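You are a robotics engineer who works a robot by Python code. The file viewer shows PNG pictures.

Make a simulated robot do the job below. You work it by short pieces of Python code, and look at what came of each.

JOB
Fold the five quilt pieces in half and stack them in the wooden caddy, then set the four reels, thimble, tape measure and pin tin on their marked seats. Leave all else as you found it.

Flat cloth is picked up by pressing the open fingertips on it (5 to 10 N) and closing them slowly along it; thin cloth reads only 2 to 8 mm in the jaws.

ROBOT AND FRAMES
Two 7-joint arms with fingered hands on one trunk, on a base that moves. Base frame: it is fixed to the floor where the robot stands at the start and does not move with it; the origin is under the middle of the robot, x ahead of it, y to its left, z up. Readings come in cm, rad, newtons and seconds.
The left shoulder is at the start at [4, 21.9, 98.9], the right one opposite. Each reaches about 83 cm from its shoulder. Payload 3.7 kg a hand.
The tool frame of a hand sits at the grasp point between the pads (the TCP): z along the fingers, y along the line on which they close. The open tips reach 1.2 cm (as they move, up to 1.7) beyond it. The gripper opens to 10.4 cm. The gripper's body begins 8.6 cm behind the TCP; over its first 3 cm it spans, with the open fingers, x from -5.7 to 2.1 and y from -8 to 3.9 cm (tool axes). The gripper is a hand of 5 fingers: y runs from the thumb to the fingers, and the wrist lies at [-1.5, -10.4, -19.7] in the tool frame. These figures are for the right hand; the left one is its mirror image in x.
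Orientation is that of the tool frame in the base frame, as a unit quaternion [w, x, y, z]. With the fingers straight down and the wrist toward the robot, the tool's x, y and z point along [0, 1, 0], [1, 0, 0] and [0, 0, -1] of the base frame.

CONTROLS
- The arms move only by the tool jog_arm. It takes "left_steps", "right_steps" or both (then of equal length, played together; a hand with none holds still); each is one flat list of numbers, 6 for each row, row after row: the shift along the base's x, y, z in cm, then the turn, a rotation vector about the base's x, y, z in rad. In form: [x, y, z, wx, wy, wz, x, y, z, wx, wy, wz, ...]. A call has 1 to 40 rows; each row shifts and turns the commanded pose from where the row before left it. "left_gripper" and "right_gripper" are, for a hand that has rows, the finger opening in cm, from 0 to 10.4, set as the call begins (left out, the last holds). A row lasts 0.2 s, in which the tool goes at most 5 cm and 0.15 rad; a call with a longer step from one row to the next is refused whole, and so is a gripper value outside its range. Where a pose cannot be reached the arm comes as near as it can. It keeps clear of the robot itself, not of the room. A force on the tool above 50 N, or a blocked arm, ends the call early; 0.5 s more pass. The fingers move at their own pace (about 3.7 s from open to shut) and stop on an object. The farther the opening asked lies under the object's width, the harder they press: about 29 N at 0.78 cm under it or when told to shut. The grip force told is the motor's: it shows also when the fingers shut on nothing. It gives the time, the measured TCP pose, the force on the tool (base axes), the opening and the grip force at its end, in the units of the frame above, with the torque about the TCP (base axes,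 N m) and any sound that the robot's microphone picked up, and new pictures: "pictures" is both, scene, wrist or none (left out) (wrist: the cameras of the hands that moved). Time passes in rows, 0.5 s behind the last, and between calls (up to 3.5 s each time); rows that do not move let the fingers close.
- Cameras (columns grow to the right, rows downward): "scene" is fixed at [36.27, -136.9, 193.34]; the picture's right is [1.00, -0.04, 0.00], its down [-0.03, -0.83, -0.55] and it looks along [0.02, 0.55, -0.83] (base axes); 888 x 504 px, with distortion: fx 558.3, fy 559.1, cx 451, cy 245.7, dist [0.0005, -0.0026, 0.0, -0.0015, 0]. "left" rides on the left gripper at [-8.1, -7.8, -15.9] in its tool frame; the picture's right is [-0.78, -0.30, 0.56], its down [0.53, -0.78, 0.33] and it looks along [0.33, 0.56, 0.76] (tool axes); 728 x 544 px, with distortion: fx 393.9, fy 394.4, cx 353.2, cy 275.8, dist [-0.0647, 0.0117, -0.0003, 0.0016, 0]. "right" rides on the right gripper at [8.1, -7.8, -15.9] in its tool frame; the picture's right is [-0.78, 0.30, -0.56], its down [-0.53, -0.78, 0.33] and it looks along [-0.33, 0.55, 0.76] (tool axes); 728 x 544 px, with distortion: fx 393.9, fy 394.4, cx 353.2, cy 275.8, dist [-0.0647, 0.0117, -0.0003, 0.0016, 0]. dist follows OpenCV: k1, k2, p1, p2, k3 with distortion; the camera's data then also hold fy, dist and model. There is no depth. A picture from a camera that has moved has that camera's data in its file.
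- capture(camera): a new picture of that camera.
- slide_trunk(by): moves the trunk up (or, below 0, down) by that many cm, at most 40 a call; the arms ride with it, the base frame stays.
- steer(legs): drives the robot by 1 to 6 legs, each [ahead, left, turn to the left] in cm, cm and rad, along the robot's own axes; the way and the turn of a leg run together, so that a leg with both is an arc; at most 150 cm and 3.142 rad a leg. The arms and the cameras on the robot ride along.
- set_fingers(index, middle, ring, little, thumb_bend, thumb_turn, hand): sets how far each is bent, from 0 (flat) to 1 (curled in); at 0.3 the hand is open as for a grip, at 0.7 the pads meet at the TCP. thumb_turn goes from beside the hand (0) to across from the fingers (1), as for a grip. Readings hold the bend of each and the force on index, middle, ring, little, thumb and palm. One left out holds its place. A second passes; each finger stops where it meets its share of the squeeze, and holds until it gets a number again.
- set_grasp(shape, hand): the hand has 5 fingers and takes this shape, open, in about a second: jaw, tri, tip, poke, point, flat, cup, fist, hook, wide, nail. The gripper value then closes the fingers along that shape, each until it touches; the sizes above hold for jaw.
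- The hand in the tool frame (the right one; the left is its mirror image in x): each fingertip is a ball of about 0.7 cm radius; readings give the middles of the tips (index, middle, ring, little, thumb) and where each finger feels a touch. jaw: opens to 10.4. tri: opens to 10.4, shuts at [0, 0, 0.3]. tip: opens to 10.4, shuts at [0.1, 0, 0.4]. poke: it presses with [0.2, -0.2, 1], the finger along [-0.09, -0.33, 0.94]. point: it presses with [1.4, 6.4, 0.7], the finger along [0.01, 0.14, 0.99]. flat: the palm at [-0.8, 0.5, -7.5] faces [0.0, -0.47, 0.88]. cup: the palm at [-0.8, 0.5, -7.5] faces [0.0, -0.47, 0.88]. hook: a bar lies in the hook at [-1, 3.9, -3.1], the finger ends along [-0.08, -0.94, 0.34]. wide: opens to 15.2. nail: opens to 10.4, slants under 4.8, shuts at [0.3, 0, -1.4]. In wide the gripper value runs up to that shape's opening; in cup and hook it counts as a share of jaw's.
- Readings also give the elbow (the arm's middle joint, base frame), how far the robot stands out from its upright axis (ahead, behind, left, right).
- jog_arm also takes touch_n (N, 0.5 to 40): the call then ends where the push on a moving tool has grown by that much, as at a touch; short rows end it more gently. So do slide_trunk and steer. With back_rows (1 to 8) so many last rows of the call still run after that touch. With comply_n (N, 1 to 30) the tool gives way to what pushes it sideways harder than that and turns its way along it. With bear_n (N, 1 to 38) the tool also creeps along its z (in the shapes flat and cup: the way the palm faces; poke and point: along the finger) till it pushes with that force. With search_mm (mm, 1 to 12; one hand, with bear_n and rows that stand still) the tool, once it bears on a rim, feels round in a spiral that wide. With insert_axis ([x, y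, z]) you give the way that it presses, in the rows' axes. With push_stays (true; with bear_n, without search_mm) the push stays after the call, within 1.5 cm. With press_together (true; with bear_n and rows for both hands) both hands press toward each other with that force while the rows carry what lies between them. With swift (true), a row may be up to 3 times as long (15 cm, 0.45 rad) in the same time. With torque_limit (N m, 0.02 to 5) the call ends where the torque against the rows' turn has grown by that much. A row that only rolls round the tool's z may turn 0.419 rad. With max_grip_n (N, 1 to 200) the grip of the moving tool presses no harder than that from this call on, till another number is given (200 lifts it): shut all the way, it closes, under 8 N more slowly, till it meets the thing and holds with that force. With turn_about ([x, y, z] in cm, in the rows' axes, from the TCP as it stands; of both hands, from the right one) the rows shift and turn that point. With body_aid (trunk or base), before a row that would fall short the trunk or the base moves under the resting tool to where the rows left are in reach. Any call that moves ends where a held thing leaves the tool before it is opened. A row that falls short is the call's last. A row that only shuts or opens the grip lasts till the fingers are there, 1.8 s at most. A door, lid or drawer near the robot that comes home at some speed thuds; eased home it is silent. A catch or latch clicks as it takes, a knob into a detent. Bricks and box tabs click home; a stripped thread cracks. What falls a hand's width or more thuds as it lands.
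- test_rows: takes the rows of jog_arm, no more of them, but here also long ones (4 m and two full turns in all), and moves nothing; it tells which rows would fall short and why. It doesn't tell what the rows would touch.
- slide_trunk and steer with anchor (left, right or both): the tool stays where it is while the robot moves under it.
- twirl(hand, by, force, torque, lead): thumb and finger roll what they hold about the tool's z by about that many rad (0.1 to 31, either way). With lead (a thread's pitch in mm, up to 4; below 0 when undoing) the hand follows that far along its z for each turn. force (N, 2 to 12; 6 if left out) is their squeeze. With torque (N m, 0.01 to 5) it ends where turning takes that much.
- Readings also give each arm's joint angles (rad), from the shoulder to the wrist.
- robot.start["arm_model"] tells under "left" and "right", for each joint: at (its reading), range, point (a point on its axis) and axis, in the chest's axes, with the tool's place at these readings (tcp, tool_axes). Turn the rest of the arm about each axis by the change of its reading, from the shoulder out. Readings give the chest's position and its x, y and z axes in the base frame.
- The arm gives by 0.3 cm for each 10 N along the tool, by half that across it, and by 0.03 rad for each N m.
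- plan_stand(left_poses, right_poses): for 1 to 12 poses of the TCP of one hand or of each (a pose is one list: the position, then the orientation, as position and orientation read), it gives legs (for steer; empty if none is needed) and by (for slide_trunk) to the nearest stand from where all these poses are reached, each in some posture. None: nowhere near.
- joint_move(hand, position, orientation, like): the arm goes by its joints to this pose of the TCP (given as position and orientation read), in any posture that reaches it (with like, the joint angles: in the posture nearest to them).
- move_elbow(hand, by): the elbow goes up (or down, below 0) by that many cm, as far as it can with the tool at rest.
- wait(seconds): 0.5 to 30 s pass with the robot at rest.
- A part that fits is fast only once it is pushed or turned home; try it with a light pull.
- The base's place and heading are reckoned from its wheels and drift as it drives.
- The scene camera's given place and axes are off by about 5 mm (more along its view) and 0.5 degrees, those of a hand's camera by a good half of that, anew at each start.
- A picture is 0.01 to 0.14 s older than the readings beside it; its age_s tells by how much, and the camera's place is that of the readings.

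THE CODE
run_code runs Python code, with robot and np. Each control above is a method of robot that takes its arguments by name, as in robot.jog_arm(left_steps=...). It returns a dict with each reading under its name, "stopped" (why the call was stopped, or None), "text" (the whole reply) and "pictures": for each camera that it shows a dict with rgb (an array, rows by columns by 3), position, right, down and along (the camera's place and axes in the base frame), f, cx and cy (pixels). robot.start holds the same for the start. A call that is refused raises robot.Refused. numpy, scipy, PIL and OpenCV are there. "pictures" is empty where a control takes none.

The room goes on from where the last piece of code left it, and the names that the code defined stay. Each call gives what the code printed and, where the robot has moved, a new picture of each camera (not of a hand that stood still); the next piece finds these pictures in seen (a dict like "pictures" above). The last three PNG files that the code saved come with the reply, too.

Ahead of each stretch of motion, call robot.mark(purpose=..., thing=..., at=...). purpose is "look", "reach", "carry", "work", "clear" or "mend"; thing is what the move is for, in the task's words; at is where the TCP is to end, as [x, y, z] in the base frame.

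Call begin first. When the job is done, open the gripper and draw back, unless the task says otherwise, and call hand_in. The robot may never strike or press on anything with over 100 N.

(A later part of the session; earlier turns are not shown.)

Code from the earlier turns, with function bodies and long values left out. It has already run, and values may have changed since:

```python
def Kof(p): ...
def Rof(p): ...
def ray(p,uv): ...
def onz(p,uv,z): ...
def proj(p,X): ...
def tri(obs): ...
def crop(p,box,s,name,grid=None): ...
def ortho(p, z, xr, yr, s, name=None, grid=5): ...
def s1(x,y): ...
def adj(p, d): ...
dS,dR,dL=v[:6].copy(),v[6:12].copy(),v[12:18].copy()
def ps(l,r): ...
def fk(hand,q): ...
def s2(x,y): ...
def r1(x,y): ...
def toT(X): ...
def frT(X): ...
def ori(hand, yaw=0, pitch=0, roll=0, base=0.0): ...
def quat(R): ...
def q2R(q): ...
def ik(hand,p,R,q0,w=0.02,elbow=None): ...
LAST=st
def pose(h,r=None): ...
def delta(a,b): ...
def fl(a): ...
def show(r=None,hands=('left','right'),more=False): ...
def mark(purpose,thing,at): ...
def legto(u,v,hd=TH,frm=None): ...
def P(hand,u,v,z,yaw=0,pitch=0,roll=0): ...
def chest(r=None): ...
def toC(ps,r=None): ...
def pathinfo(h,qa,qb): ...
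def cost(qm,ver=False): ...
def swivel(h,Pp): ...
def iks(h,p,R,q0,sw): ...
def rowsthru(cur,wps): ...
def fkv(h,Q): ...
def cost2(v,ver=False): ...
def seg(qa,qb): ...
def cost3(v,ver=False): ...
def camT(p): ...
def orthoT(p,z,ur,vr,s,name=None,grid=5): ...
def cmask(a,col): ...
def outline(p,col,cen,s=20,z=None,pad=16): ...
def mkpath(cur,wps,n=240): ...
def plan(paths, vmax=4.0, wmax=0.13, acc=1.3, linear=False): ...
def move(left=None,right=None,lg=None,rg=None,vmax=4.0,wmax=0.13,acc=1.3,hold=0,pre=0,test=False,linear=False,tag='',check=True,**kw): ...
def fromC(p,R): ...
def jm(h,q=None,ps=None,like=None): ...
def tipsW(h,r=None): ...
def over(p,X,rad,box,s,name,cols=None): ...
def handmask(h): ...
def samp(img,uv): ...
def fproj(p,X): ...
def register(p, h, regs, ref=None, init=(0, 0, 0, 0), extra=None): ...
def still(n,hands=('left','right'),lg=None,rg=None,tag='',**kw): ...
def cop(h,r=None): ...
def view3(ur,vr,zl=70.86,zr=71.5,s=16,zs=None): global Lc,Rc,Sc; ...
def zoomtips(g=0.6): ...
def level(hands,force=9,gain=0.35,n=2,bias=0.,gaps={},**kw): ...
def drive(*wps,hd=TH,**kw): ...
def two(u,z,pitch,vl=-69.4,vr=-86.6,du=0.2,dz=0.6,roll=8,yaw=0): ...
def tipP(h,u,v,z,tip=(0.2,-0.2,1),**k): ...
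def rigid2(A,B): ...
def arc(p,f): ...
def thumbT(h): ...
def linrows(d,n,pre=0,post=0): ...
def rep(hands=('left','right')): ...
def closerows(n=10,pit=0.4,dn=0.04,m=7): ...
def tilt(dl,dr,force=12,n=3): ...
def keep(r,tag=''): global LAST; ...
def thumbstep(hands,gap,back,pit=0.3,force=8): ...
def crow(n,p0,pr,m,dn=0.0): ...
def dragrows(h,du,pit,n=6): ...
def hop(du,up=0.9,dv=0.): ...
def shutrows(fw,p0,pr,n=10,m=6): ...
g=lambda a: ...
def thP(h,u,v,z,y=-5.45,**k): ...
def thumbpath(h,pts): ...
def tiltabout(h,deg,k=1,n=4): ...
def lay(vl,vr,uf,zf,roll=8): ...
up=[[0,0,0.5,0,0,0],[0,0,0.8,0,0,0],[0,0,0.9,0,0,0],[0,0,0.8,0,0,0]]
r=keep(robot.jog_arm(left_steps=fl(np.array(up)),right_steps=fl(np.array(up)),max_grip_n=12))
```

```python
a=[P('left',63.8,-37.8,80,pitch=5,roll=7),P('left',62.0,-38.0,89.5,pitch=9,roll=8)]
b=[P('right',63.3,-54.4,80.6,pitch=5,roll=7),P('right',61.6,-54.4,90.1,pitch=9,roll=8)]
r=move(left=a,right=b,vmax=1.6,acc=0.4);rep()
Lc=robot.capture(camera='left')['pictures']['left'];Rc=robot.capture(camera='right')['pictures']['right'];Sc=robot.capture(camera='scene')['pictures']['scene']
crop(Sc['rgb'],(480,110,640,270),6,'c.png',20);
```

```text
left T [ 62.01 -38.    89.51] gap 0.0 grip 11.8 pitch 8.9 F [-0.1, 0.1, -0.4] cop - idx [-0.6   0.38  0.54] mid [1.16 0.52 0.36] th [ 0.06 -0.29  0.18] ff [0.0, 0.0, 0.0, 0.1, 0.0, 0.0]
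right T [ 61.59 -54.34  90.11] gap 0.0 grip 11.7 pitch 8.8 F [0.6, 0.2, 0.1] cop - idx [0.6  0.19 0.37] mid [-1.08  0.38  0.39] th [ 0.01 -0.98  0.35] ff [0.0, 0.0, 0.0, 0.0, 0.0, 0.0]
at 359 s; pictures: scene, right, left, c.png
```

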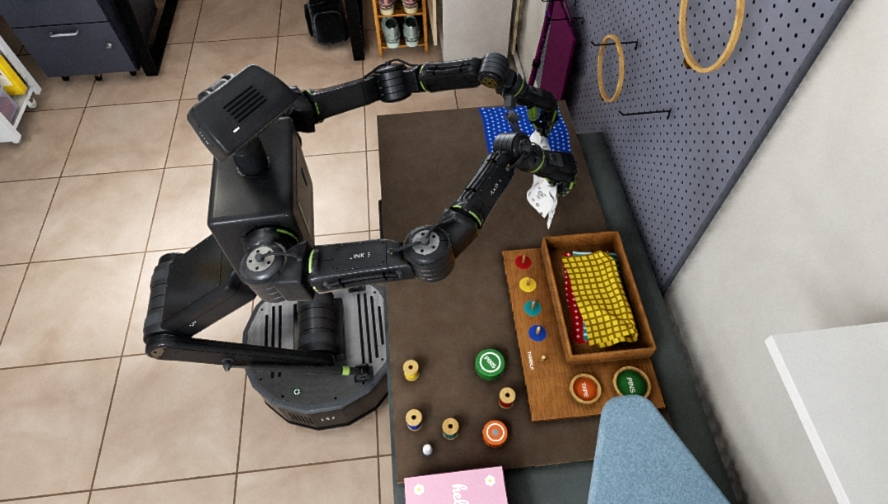

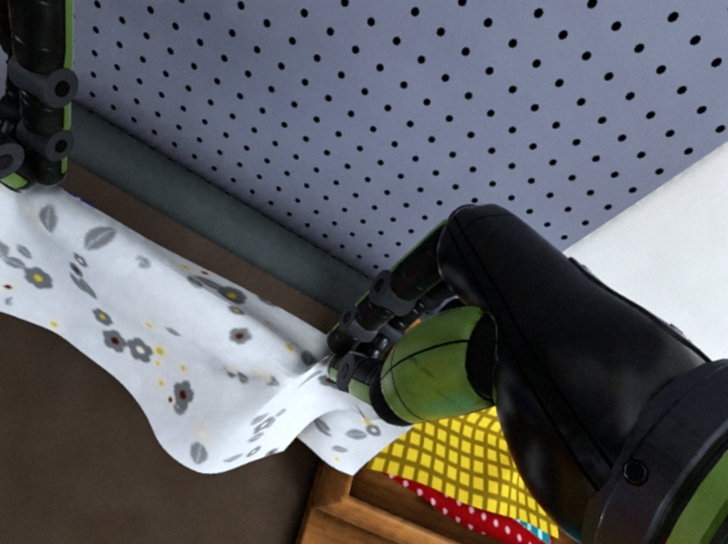

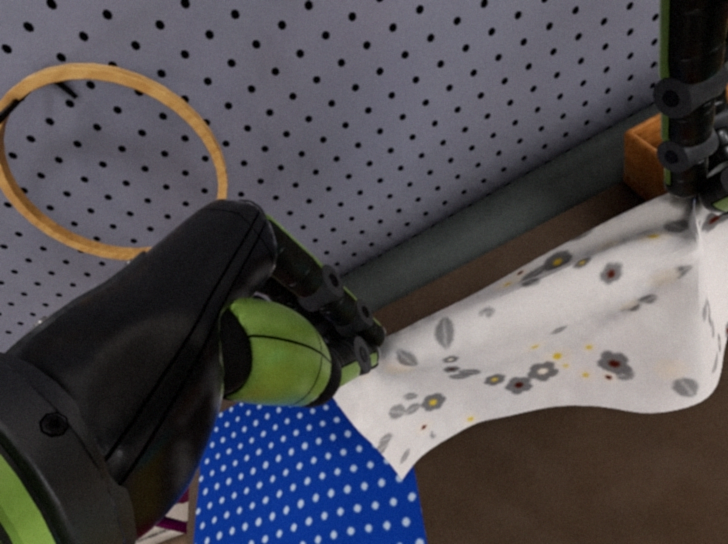

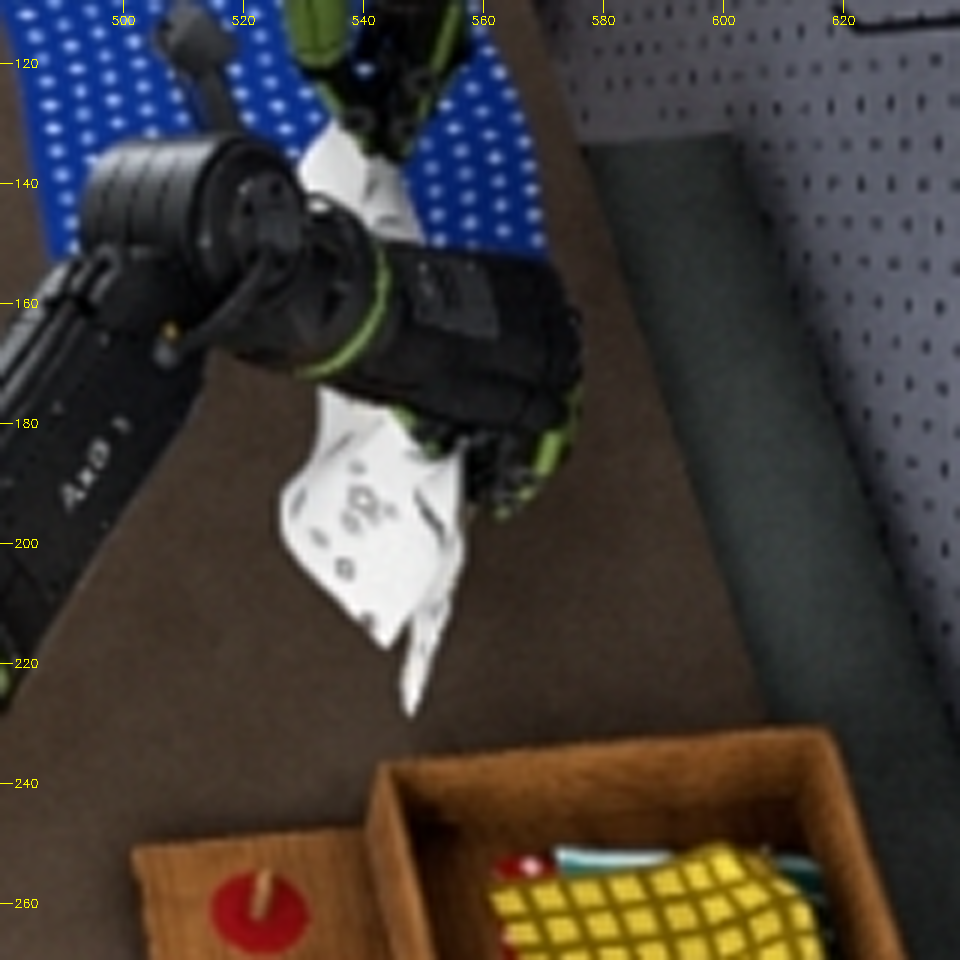

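```python
a=crop(g(Rc['rgb']) if False else Rc['rgb'],(140,300,440,500),4,'a.png',20)
b=crop(Lc['rgb'],(428,160,728,460),3,'b.png',20)
Sa_=adj(Sc,dS)
for n,s,rr in [('near-right',(544,217.5),(283,451)),('far-right',(548,228.5),(352,475))]:
    X,res=tri([(Sa_,s),(Rc,rr)]);print(n,toT(X),res)
X,res=tri([(Lc,(685,387)),(Rc,(198,454))]);print('leaf',toT(X),res)
X,res=tri([(Lc,(613,365)),(Rc,(181,396))]);print('flower',toT(X),res)
X,res=tri([(Lc,(433,401)),(Rc,(37,277))]);print('flower',toT(X),res)
X,res=tri([(Lc,(558,260)),(Rc,(231,294))]);print('flower top',toT(X),res)
```

```text
near-right [ 59.98 -56.25  77.83] [0.14 0.14]
far-right [ 59.77 -60.98  79.59] [0.14 0.14]
leaf [ 56.72 -50.7   81.34] [0.05 0.05]
flower [ 58.85 -48.38  82.34] [0.08 0.08]
flower [ 60.31 -39.33  84.63] [0.1 0.1]
flower top [ 62.48 -48.11  88.1 ] [0.16 0.16]
at 359 s; pictures: a.png, b.png
```

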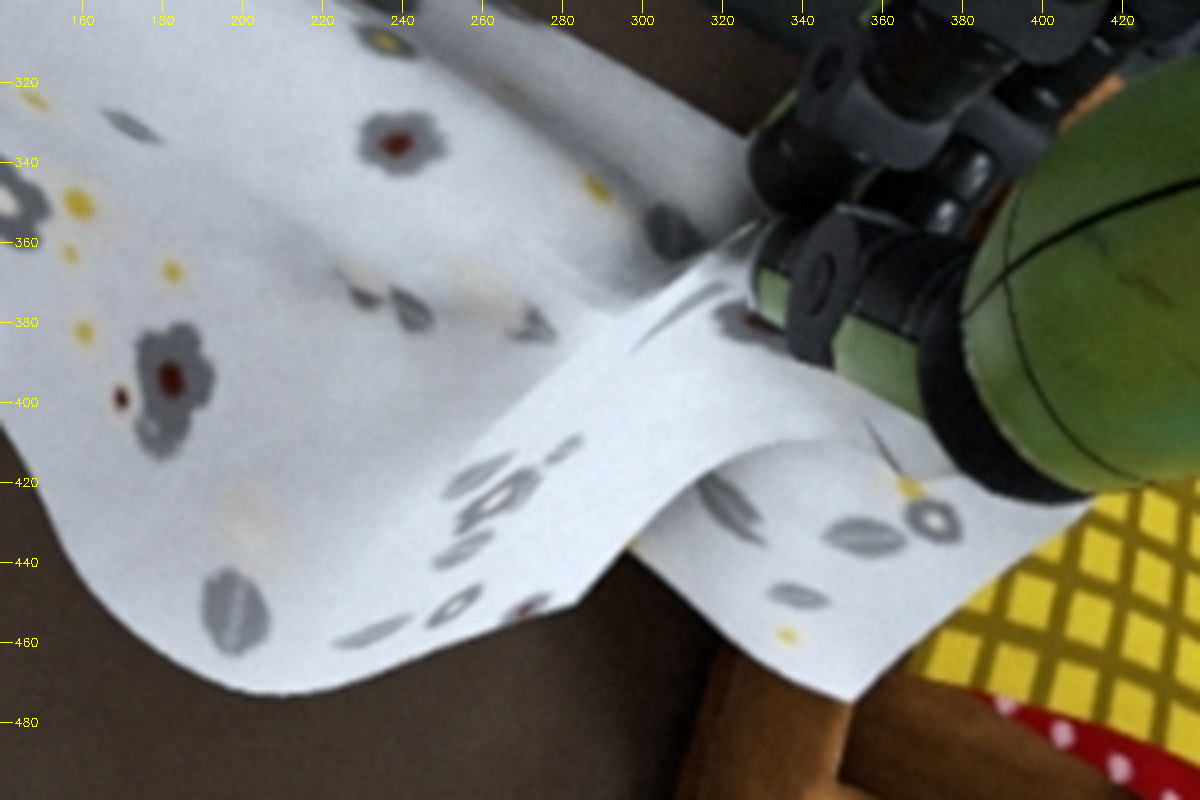

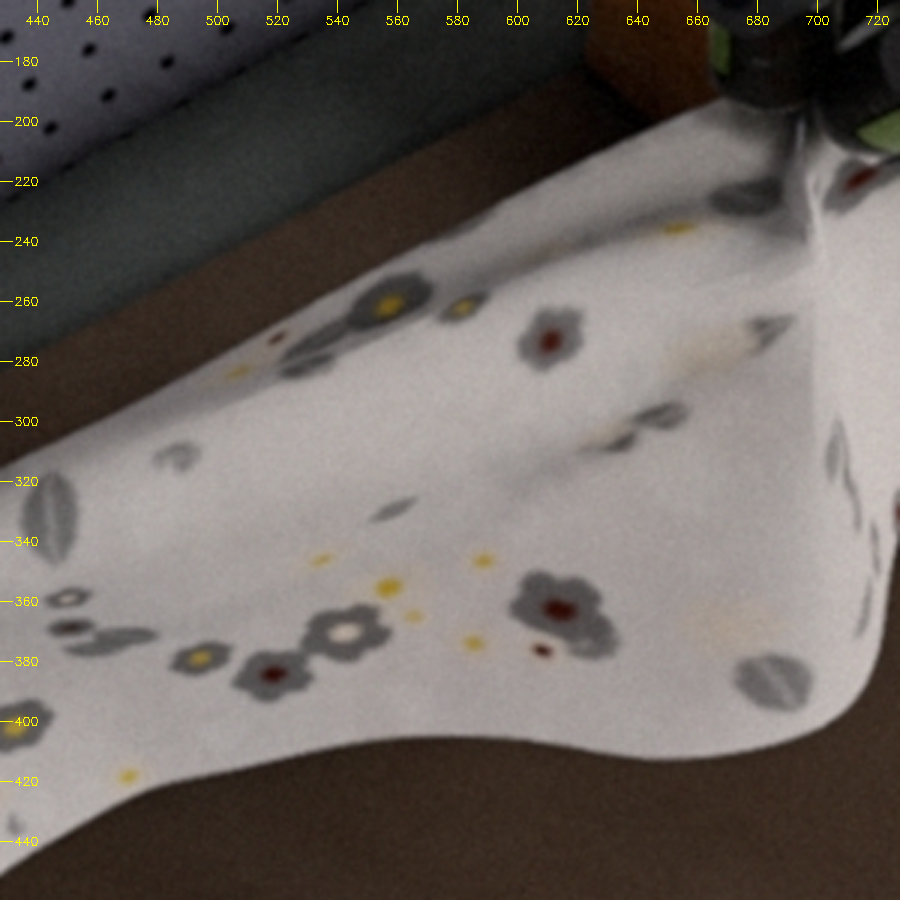

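```python
mark('carry','white quilt piece',frT([60.0,-57,91]))
a=[P('left',60.2,-40.6,94.0,pitch=15,roll=8)]
b=[P('right',60.6,-57.0,91.4,pitch=15,roll=8)]
r=move(left=a,right=b,vmax=1.4,acc=0.35);rep();print(toT(LAST['right_elbow']),toT(LAST['left_elbow']))
Lc=robot.capture(camera='left')['pictures']['left'];Rc=robot.capture(camera='right')['pictures']['right'];Sc=robot.capture(camera='scene')['pictures']['scene']
crop(Sc['rgb'],(480,110,640,270),6,'c.png',20);
```

```text
left T [ 60.16 -40.63  94.03] gap 0.0 grip 11.3 pitch 14.7 F [0.0, 0.1, -0.2] cop - idx [-0.6   0.38  0.54] mid [1.16 0.52 0.36] th [ 0.06 -0.29  0.18] ff [0.0, 0.1, 0.0, 0.0, 0.0, 0.0]
right T [ 60.5  -57.08  91.35] gap 0.0 grip 12.5 pitch 14.8 F [0.5, 0.3, -0.2] cop - idx [0.6  0.19 0.37] mid [-1.08  0.38  0.39] th [ 0.01 -0.98  0.35] ff [0.1, 0.1, 0.0, 0.0, 0.1, 0.0]
[ 27.52 -84.41 103.77] [ 24.27 -20.6   96.5 ]
at 362 s; pictures: scene, right, left, c.png
```

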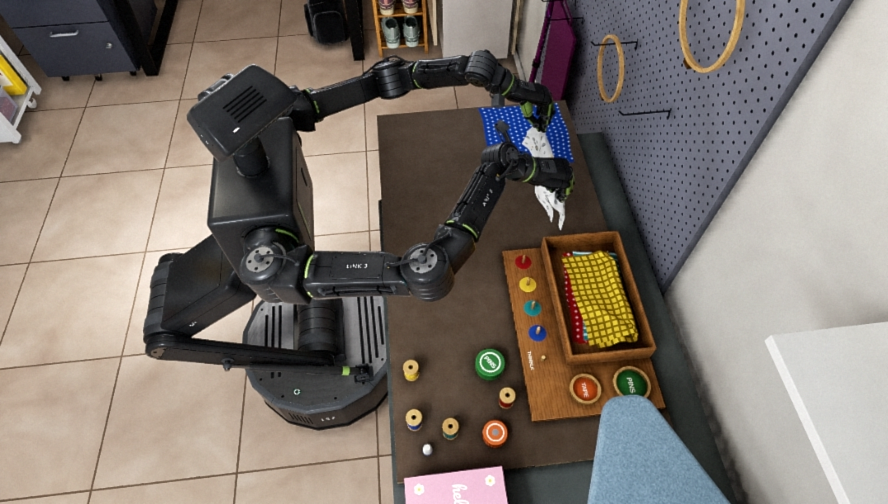

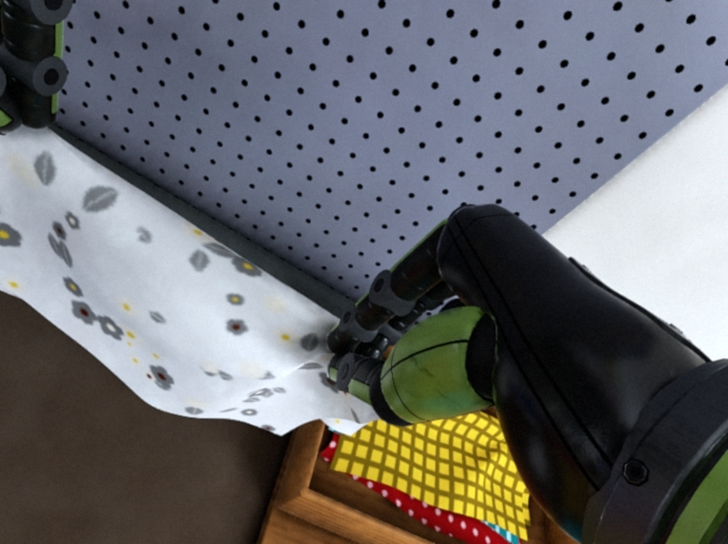

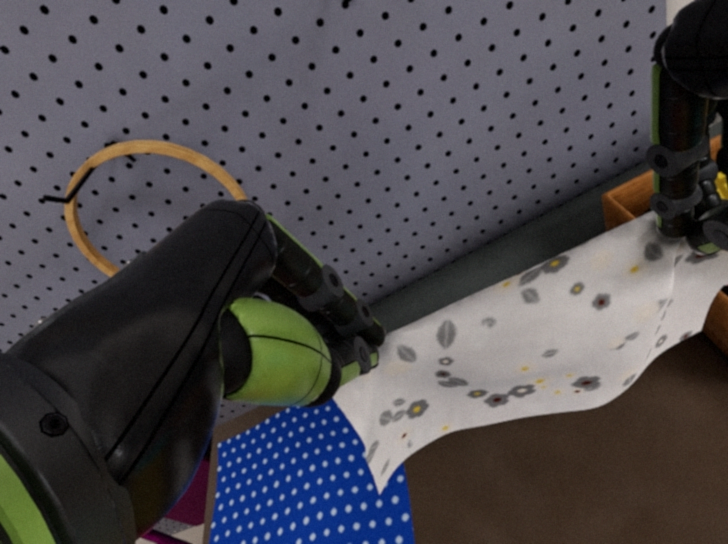

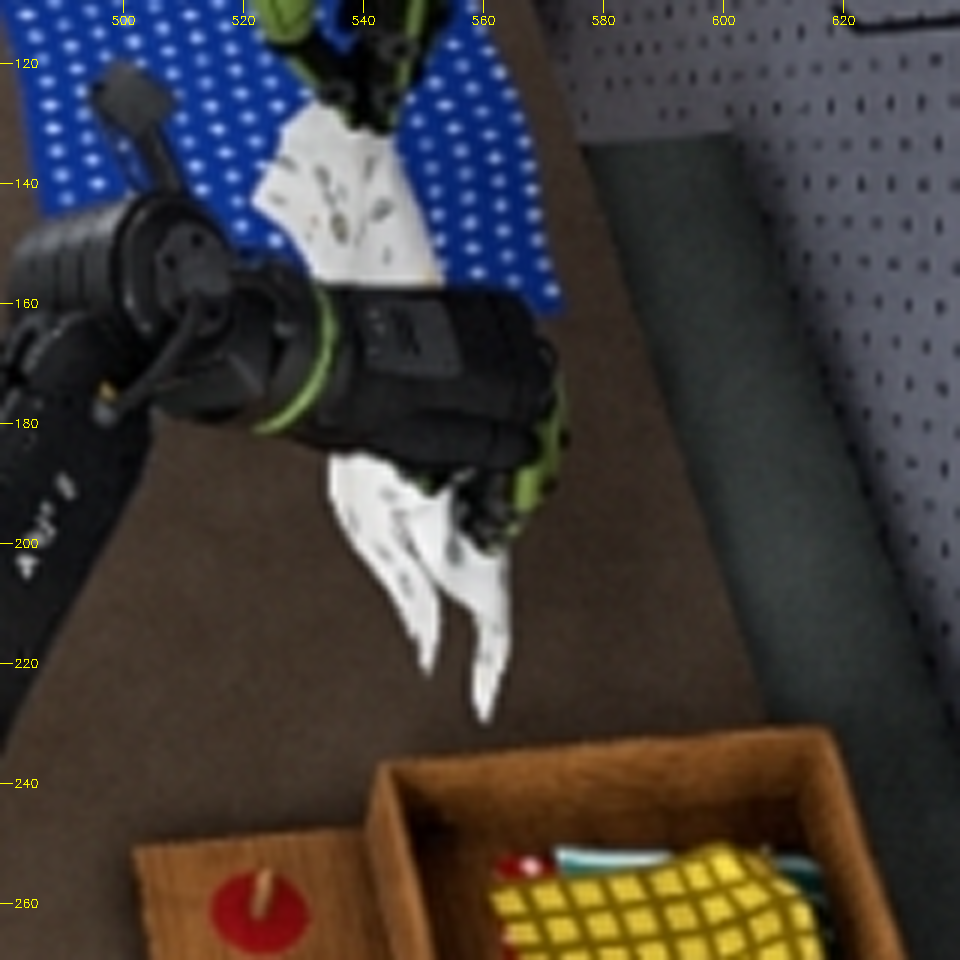

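```python
Sa_=adj(Sc,dS)
for n,s,c,rr in [('near-right',(550.5,222),Rc,(281,435)),('far-right',(560,230),Rc,(352,436)),('near-left',(521.5,142.5),Lc,(380,493))]:
    X,res=tri([(Sa_,s),(c,rr)]);print(n,toT(X),res)
for n,l,rr in [('flowerB',(588,383),(160,376)),('flowerA',(417,408),(4,234)),('D',(555,263),(248,267)),('leafL',(446,334),(99,199)),('leafL2',(407,353),(44,167)),('red',(601,301),(236,326)),('leafR',(653,252),(311,341))]:
    X,res=tri([(Lc,l),(Rc,rr)]);print(n,toT(X),res)
a=crop(Rc['rgb'],(0,100,400,460),3,'a.png',20)
b=crop(Lc['rgb'],(328,180,728,510),3,'b.png',20)
```

```text
near-right [ 61.13 -58.59  78.92] [0.02 0.02]
far-right [ 62.14 -62.95  81.33] [0.1 0.1]
near-left [ 57.22 -35.78  84.4 ] [0.06 0.06]
flowerB [ 58.21 -49.72  85.14] [0.15 0.15]
flowerA [ 59.47 -40.81  88.24] [0.15 0.15]
D [ 61.54 -50.85  91.77] [0.21 0.21]
leafL [ 59.92 -44.56  92.77] [0.19 0.19]
leafL2 [ 59.59 -42.55  93.23] [0.17 0.17]
red [ 59.43 -51.71  90.21] [0.18 0.18]
leafR [ 60.84 -55.34  89.9 ] [0.26 0.26]
at 362 s; pictures: a.png, b.png
```

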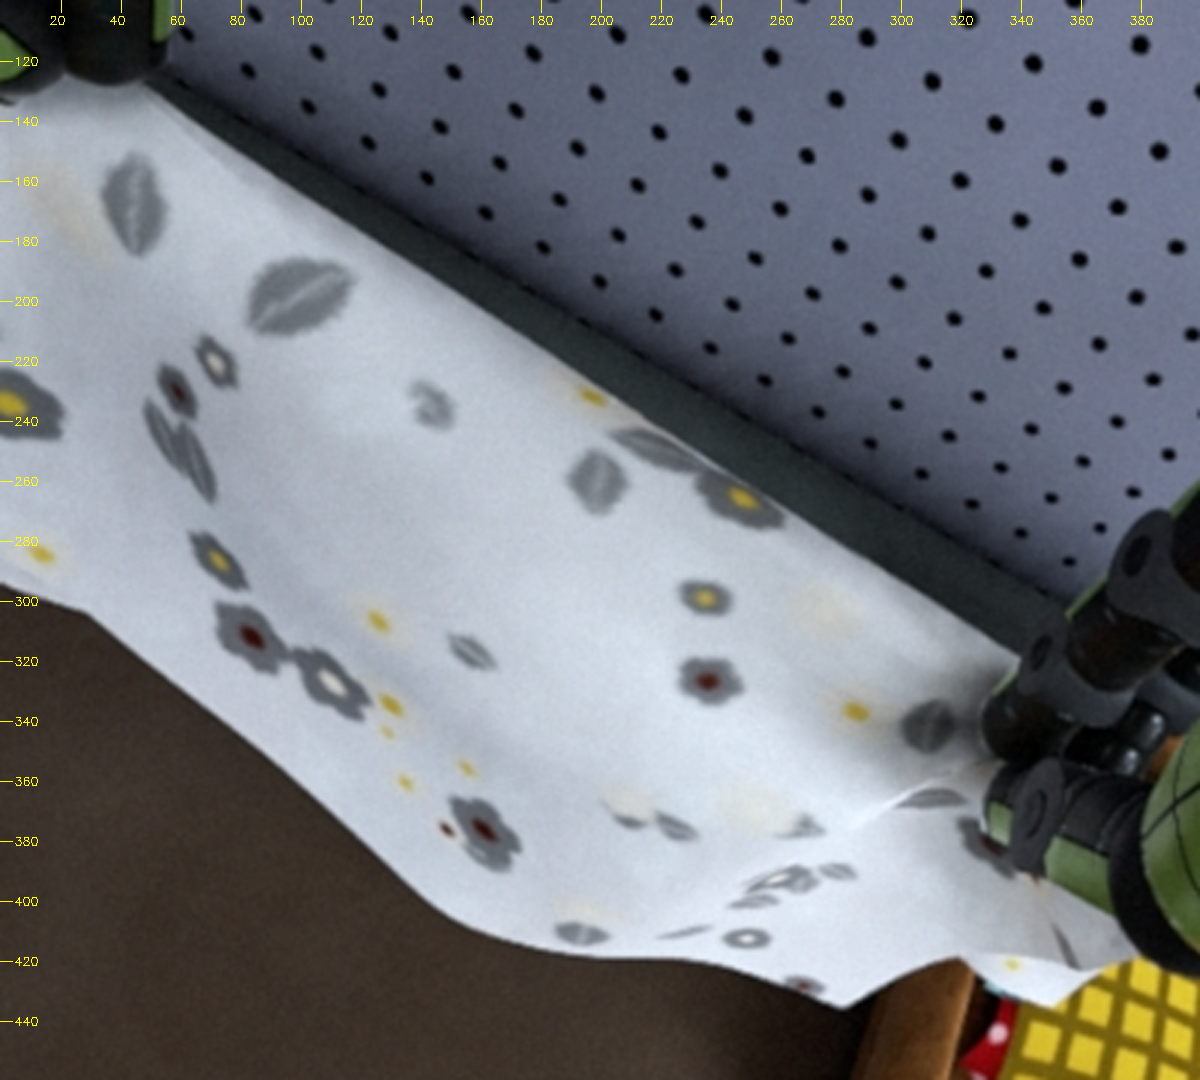

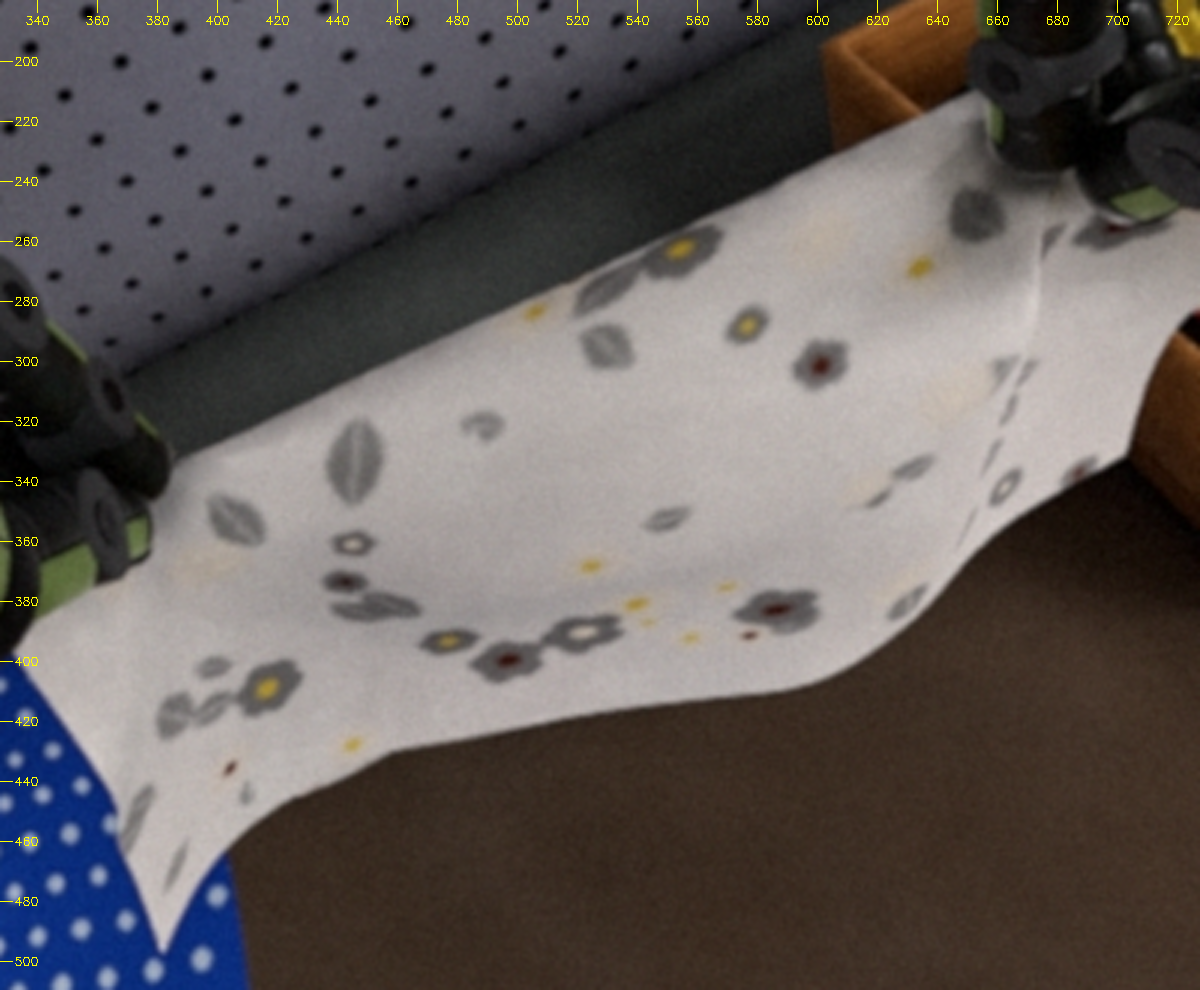

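```python
mark('carry','white quilt piece',frT([60.0,-83,91.4]))
r=drive((-7.2,-77.5),hd=0.054);rep();print(toT(list(LAST['robot x, y, heading'][:2])+[0]),LAST['robot x, y, heading'],toT(LAST['right_elbow']))
view3((46,84),(-100,-56),zl=77.1,zr=77.7,s=12,zs=77.1)
```

```text
left T [ 61.66 -66.31  94.02] gap 0.0 grip 12.1 pitch 14.0 F [0.2, 0.0, 0.0] cop - idx [-0.6   0.38  0.54] mid [1.16 0.52 0.36] th [ 0.06 -0.29  0.18] ff [0.0, 0.1, 0.0, 0.1, 0.0, 0.0]
right T [ 61.18 -82.73  91.37] gap 0.0 grip 12.0 pitch 15.1 F [0.2, 0.3, 0.0] cop - idx [0.6  0.19 0.37] mid [-1.08  0.38  0.39] th [ 0.01 -0.98  0.35] ff [0.0, 0.1, 0.0, 0.0, 0.0, 0.1]
[ -7.7  -77.51   0.  ] [-2.1, -77.86, 0.053] [  26.6  -108.19  103.82]
at 364 s; pictures: scene, right, left, o1.png
```

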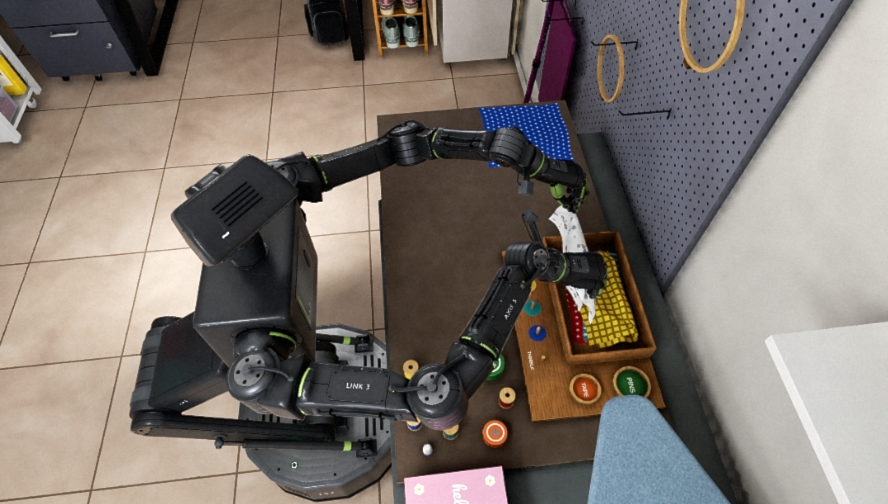

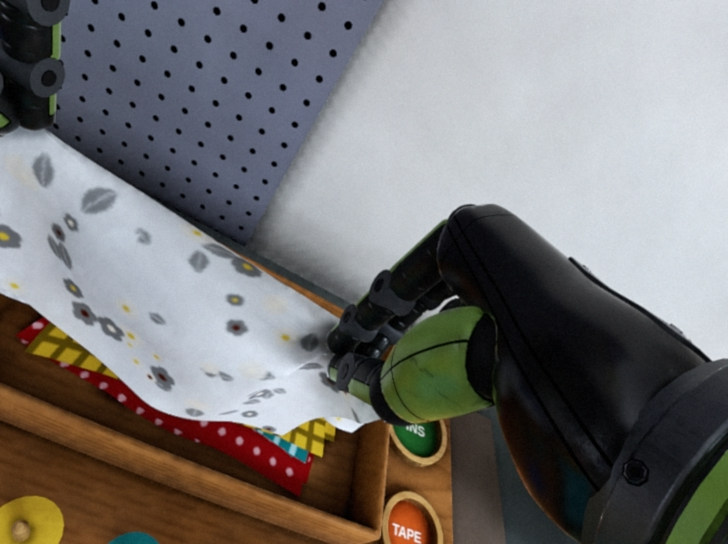

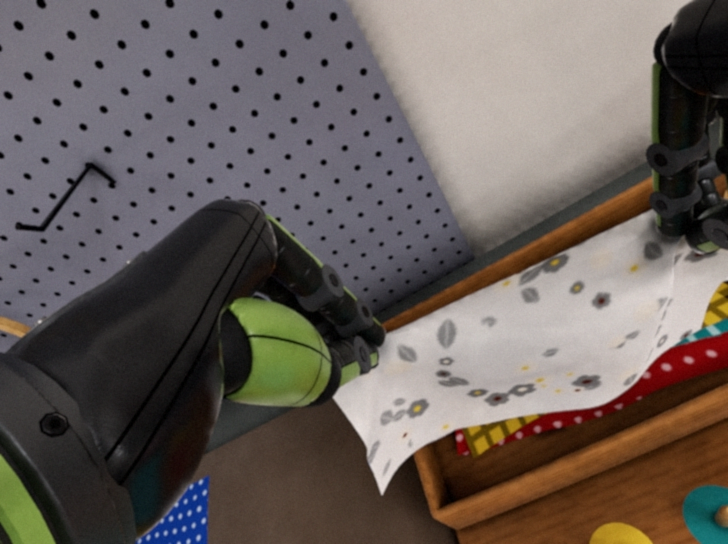

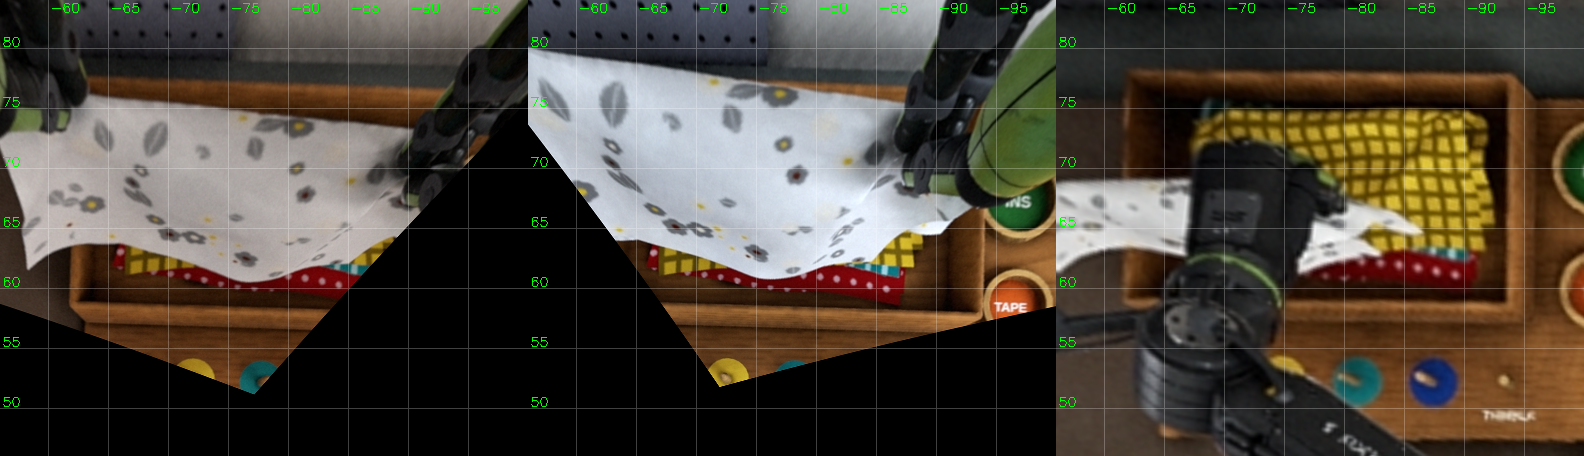

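```python
mark('carry','white quilt piece',frT([72.5,-85.9,78]))
a=[P('left',61.2,-69.2,89.6,pitch=13,roll=8),P('left',61.4,-69.25,86.8,pitch=13,roll=8),P('left',62.2,-69.25,84.0,pitch=14,roll=8)]
b=[P('right',60.8,-85.7,87.8,pitch=13,roll=8),P('right',60.8,-85.9,86.5,pitch=13,roll=8),P('right',61.2,-85.9,85.6,pitch=14,roll=8)]
r=move(left=a,right=b,vmax=1.1,acc=0.3);rep()
view3((46,84),(-100,-56),zl=73.3,zr=73.9,s=12,zs=73.3)
crop(Sc['rgb'],(520,190,680,370),5,'c.png',20);
```

```text
left T [ 62.13 -69.23  83.96] gap 0.0 grip 12.2 pitch 13.6 F [0.1, -0.1, -0.2] cop - idx [-0.6   0.38  0.54] mid [1.16 0.52 0.36] th [ 0.06 -0.29  0.18] ff [0.1, 0.1, 0.0, 0.0, 0.0, 0.1]
right T [ 61.13 -85.87  85.61] gap 0.0 grip 11.8 pitch 13.8 F [0.5, 0.2, 0.1] cop - idx [0.6  0.19 0.37] mid [-1.08  0.38  0.39] th [ 0.01 -0.98  0.35] ff [0.0, 0.0, 0.0, 0.1, 0.0, 0.0]
at 367 s; pictures: scene, right, left, o1.png, c.png
```

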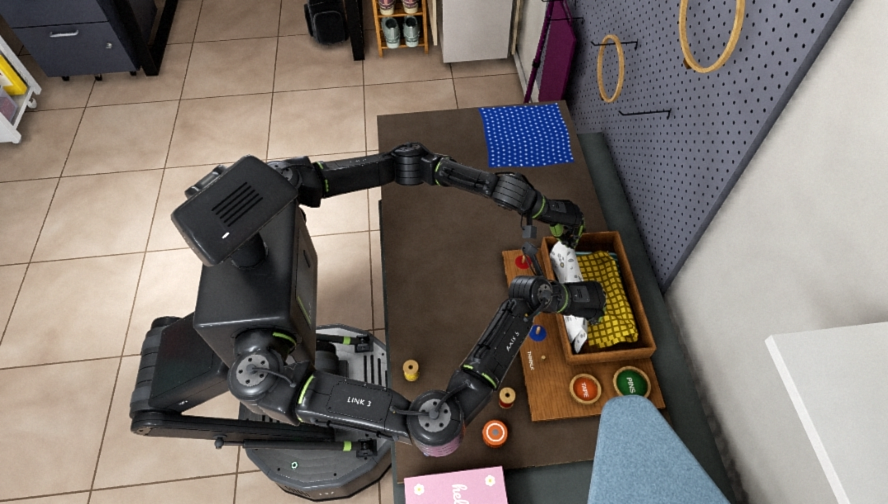

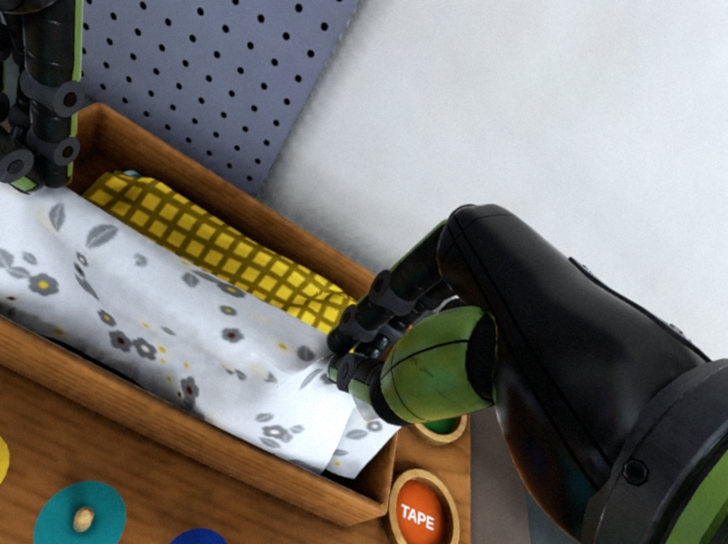

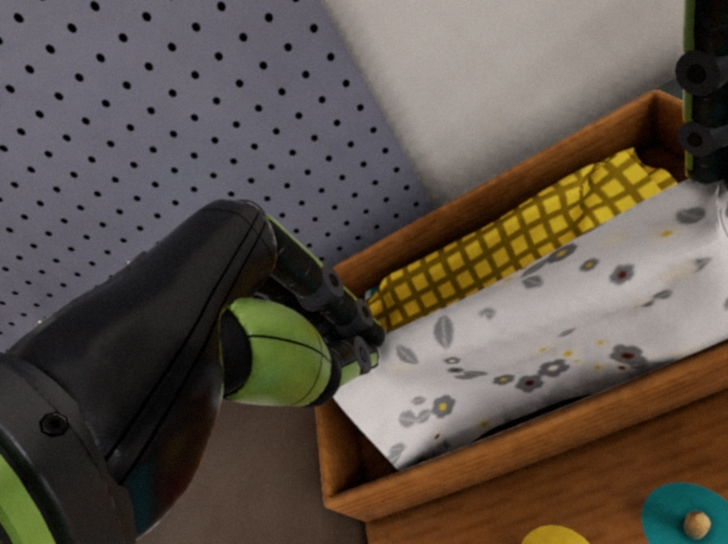

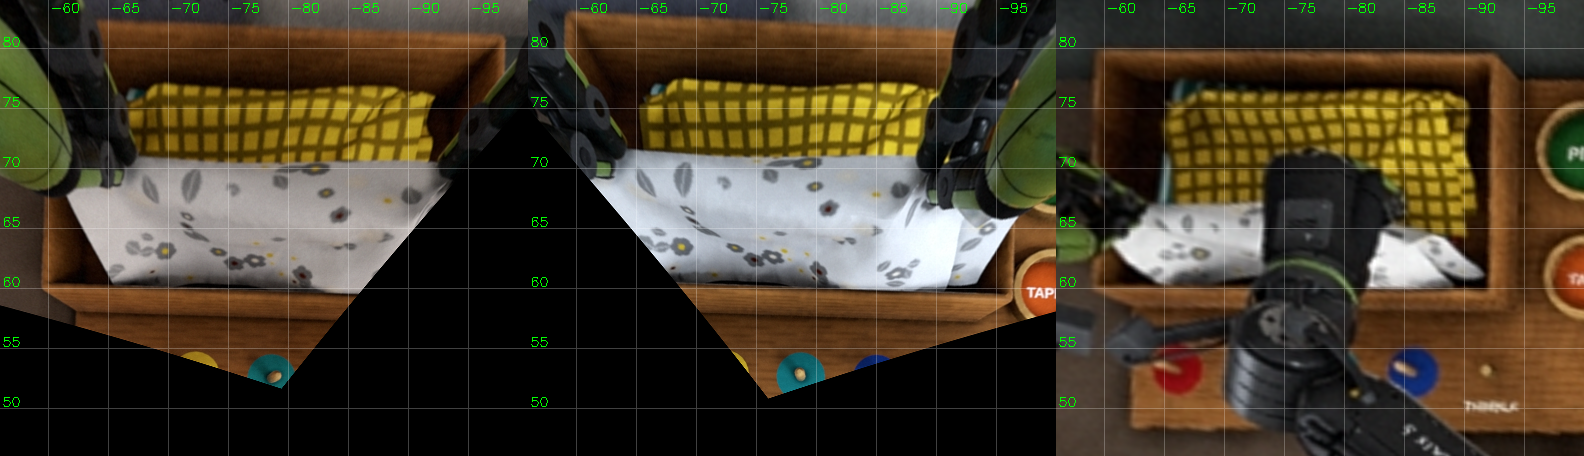

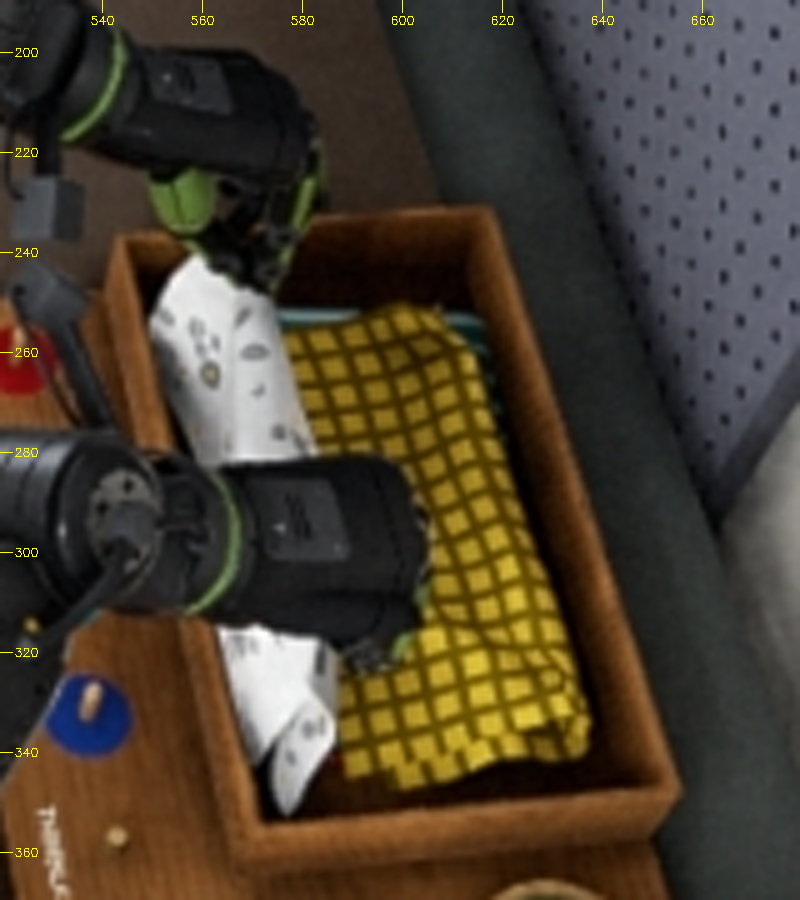

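```python
a=[P('left',63.3,-69.25,82.3,pitch=16,roll=8),P('left',66.0,-69.25,80.4,pitch=21,roll=8),P('left',68.6,-69.25,78.8,pitch=26,roll=8)]
b=[P('right',62.5,-85.9,84.1,pitch=16,roll=8),P('right',66.0,-85.9,81.7,pitch=21,roll=8),P('right',69.2,-85.9,79.7,pitch=26,roll=8)]
r=move(left=a,right=b,vmax=1.1,acc=0.3);rep()
view3((46,84),(-100,-56),zl=73.3,zr=73.9,s=12,zs=73.3)
crop(Sc['rgb'],(520,190,680,370),5,'c.png',20);
```

```text
left T [ 68.65 -69.16  78.78] gap 0.0 grip 12.5 pitch 25.0 F [-0.1, -0.1, -0.3] cop - idx [-0.6   0.38  0.54] mid [1.16 0.52 0.36] th [ 0.06 -0.29  0.18] ff [0.1, 0.0, 0.0, 0.0, 0.0, 0.1]
right T [ 69.24 -85.89  79.61] gap 0.0 grip 12.2 pitch 24.7 F [0.0, 0.0, 0.1] cop - idx [0.6  0.19 0.37] mid [-1.08  0.38  0.39] th [ 0.01 -0.98  0.35] ff [0.1, 0.0, 0.1, 0.1, 0.0, 0.1]
at 371 s; pictures: scene, right, left, o1.png, c.png
```

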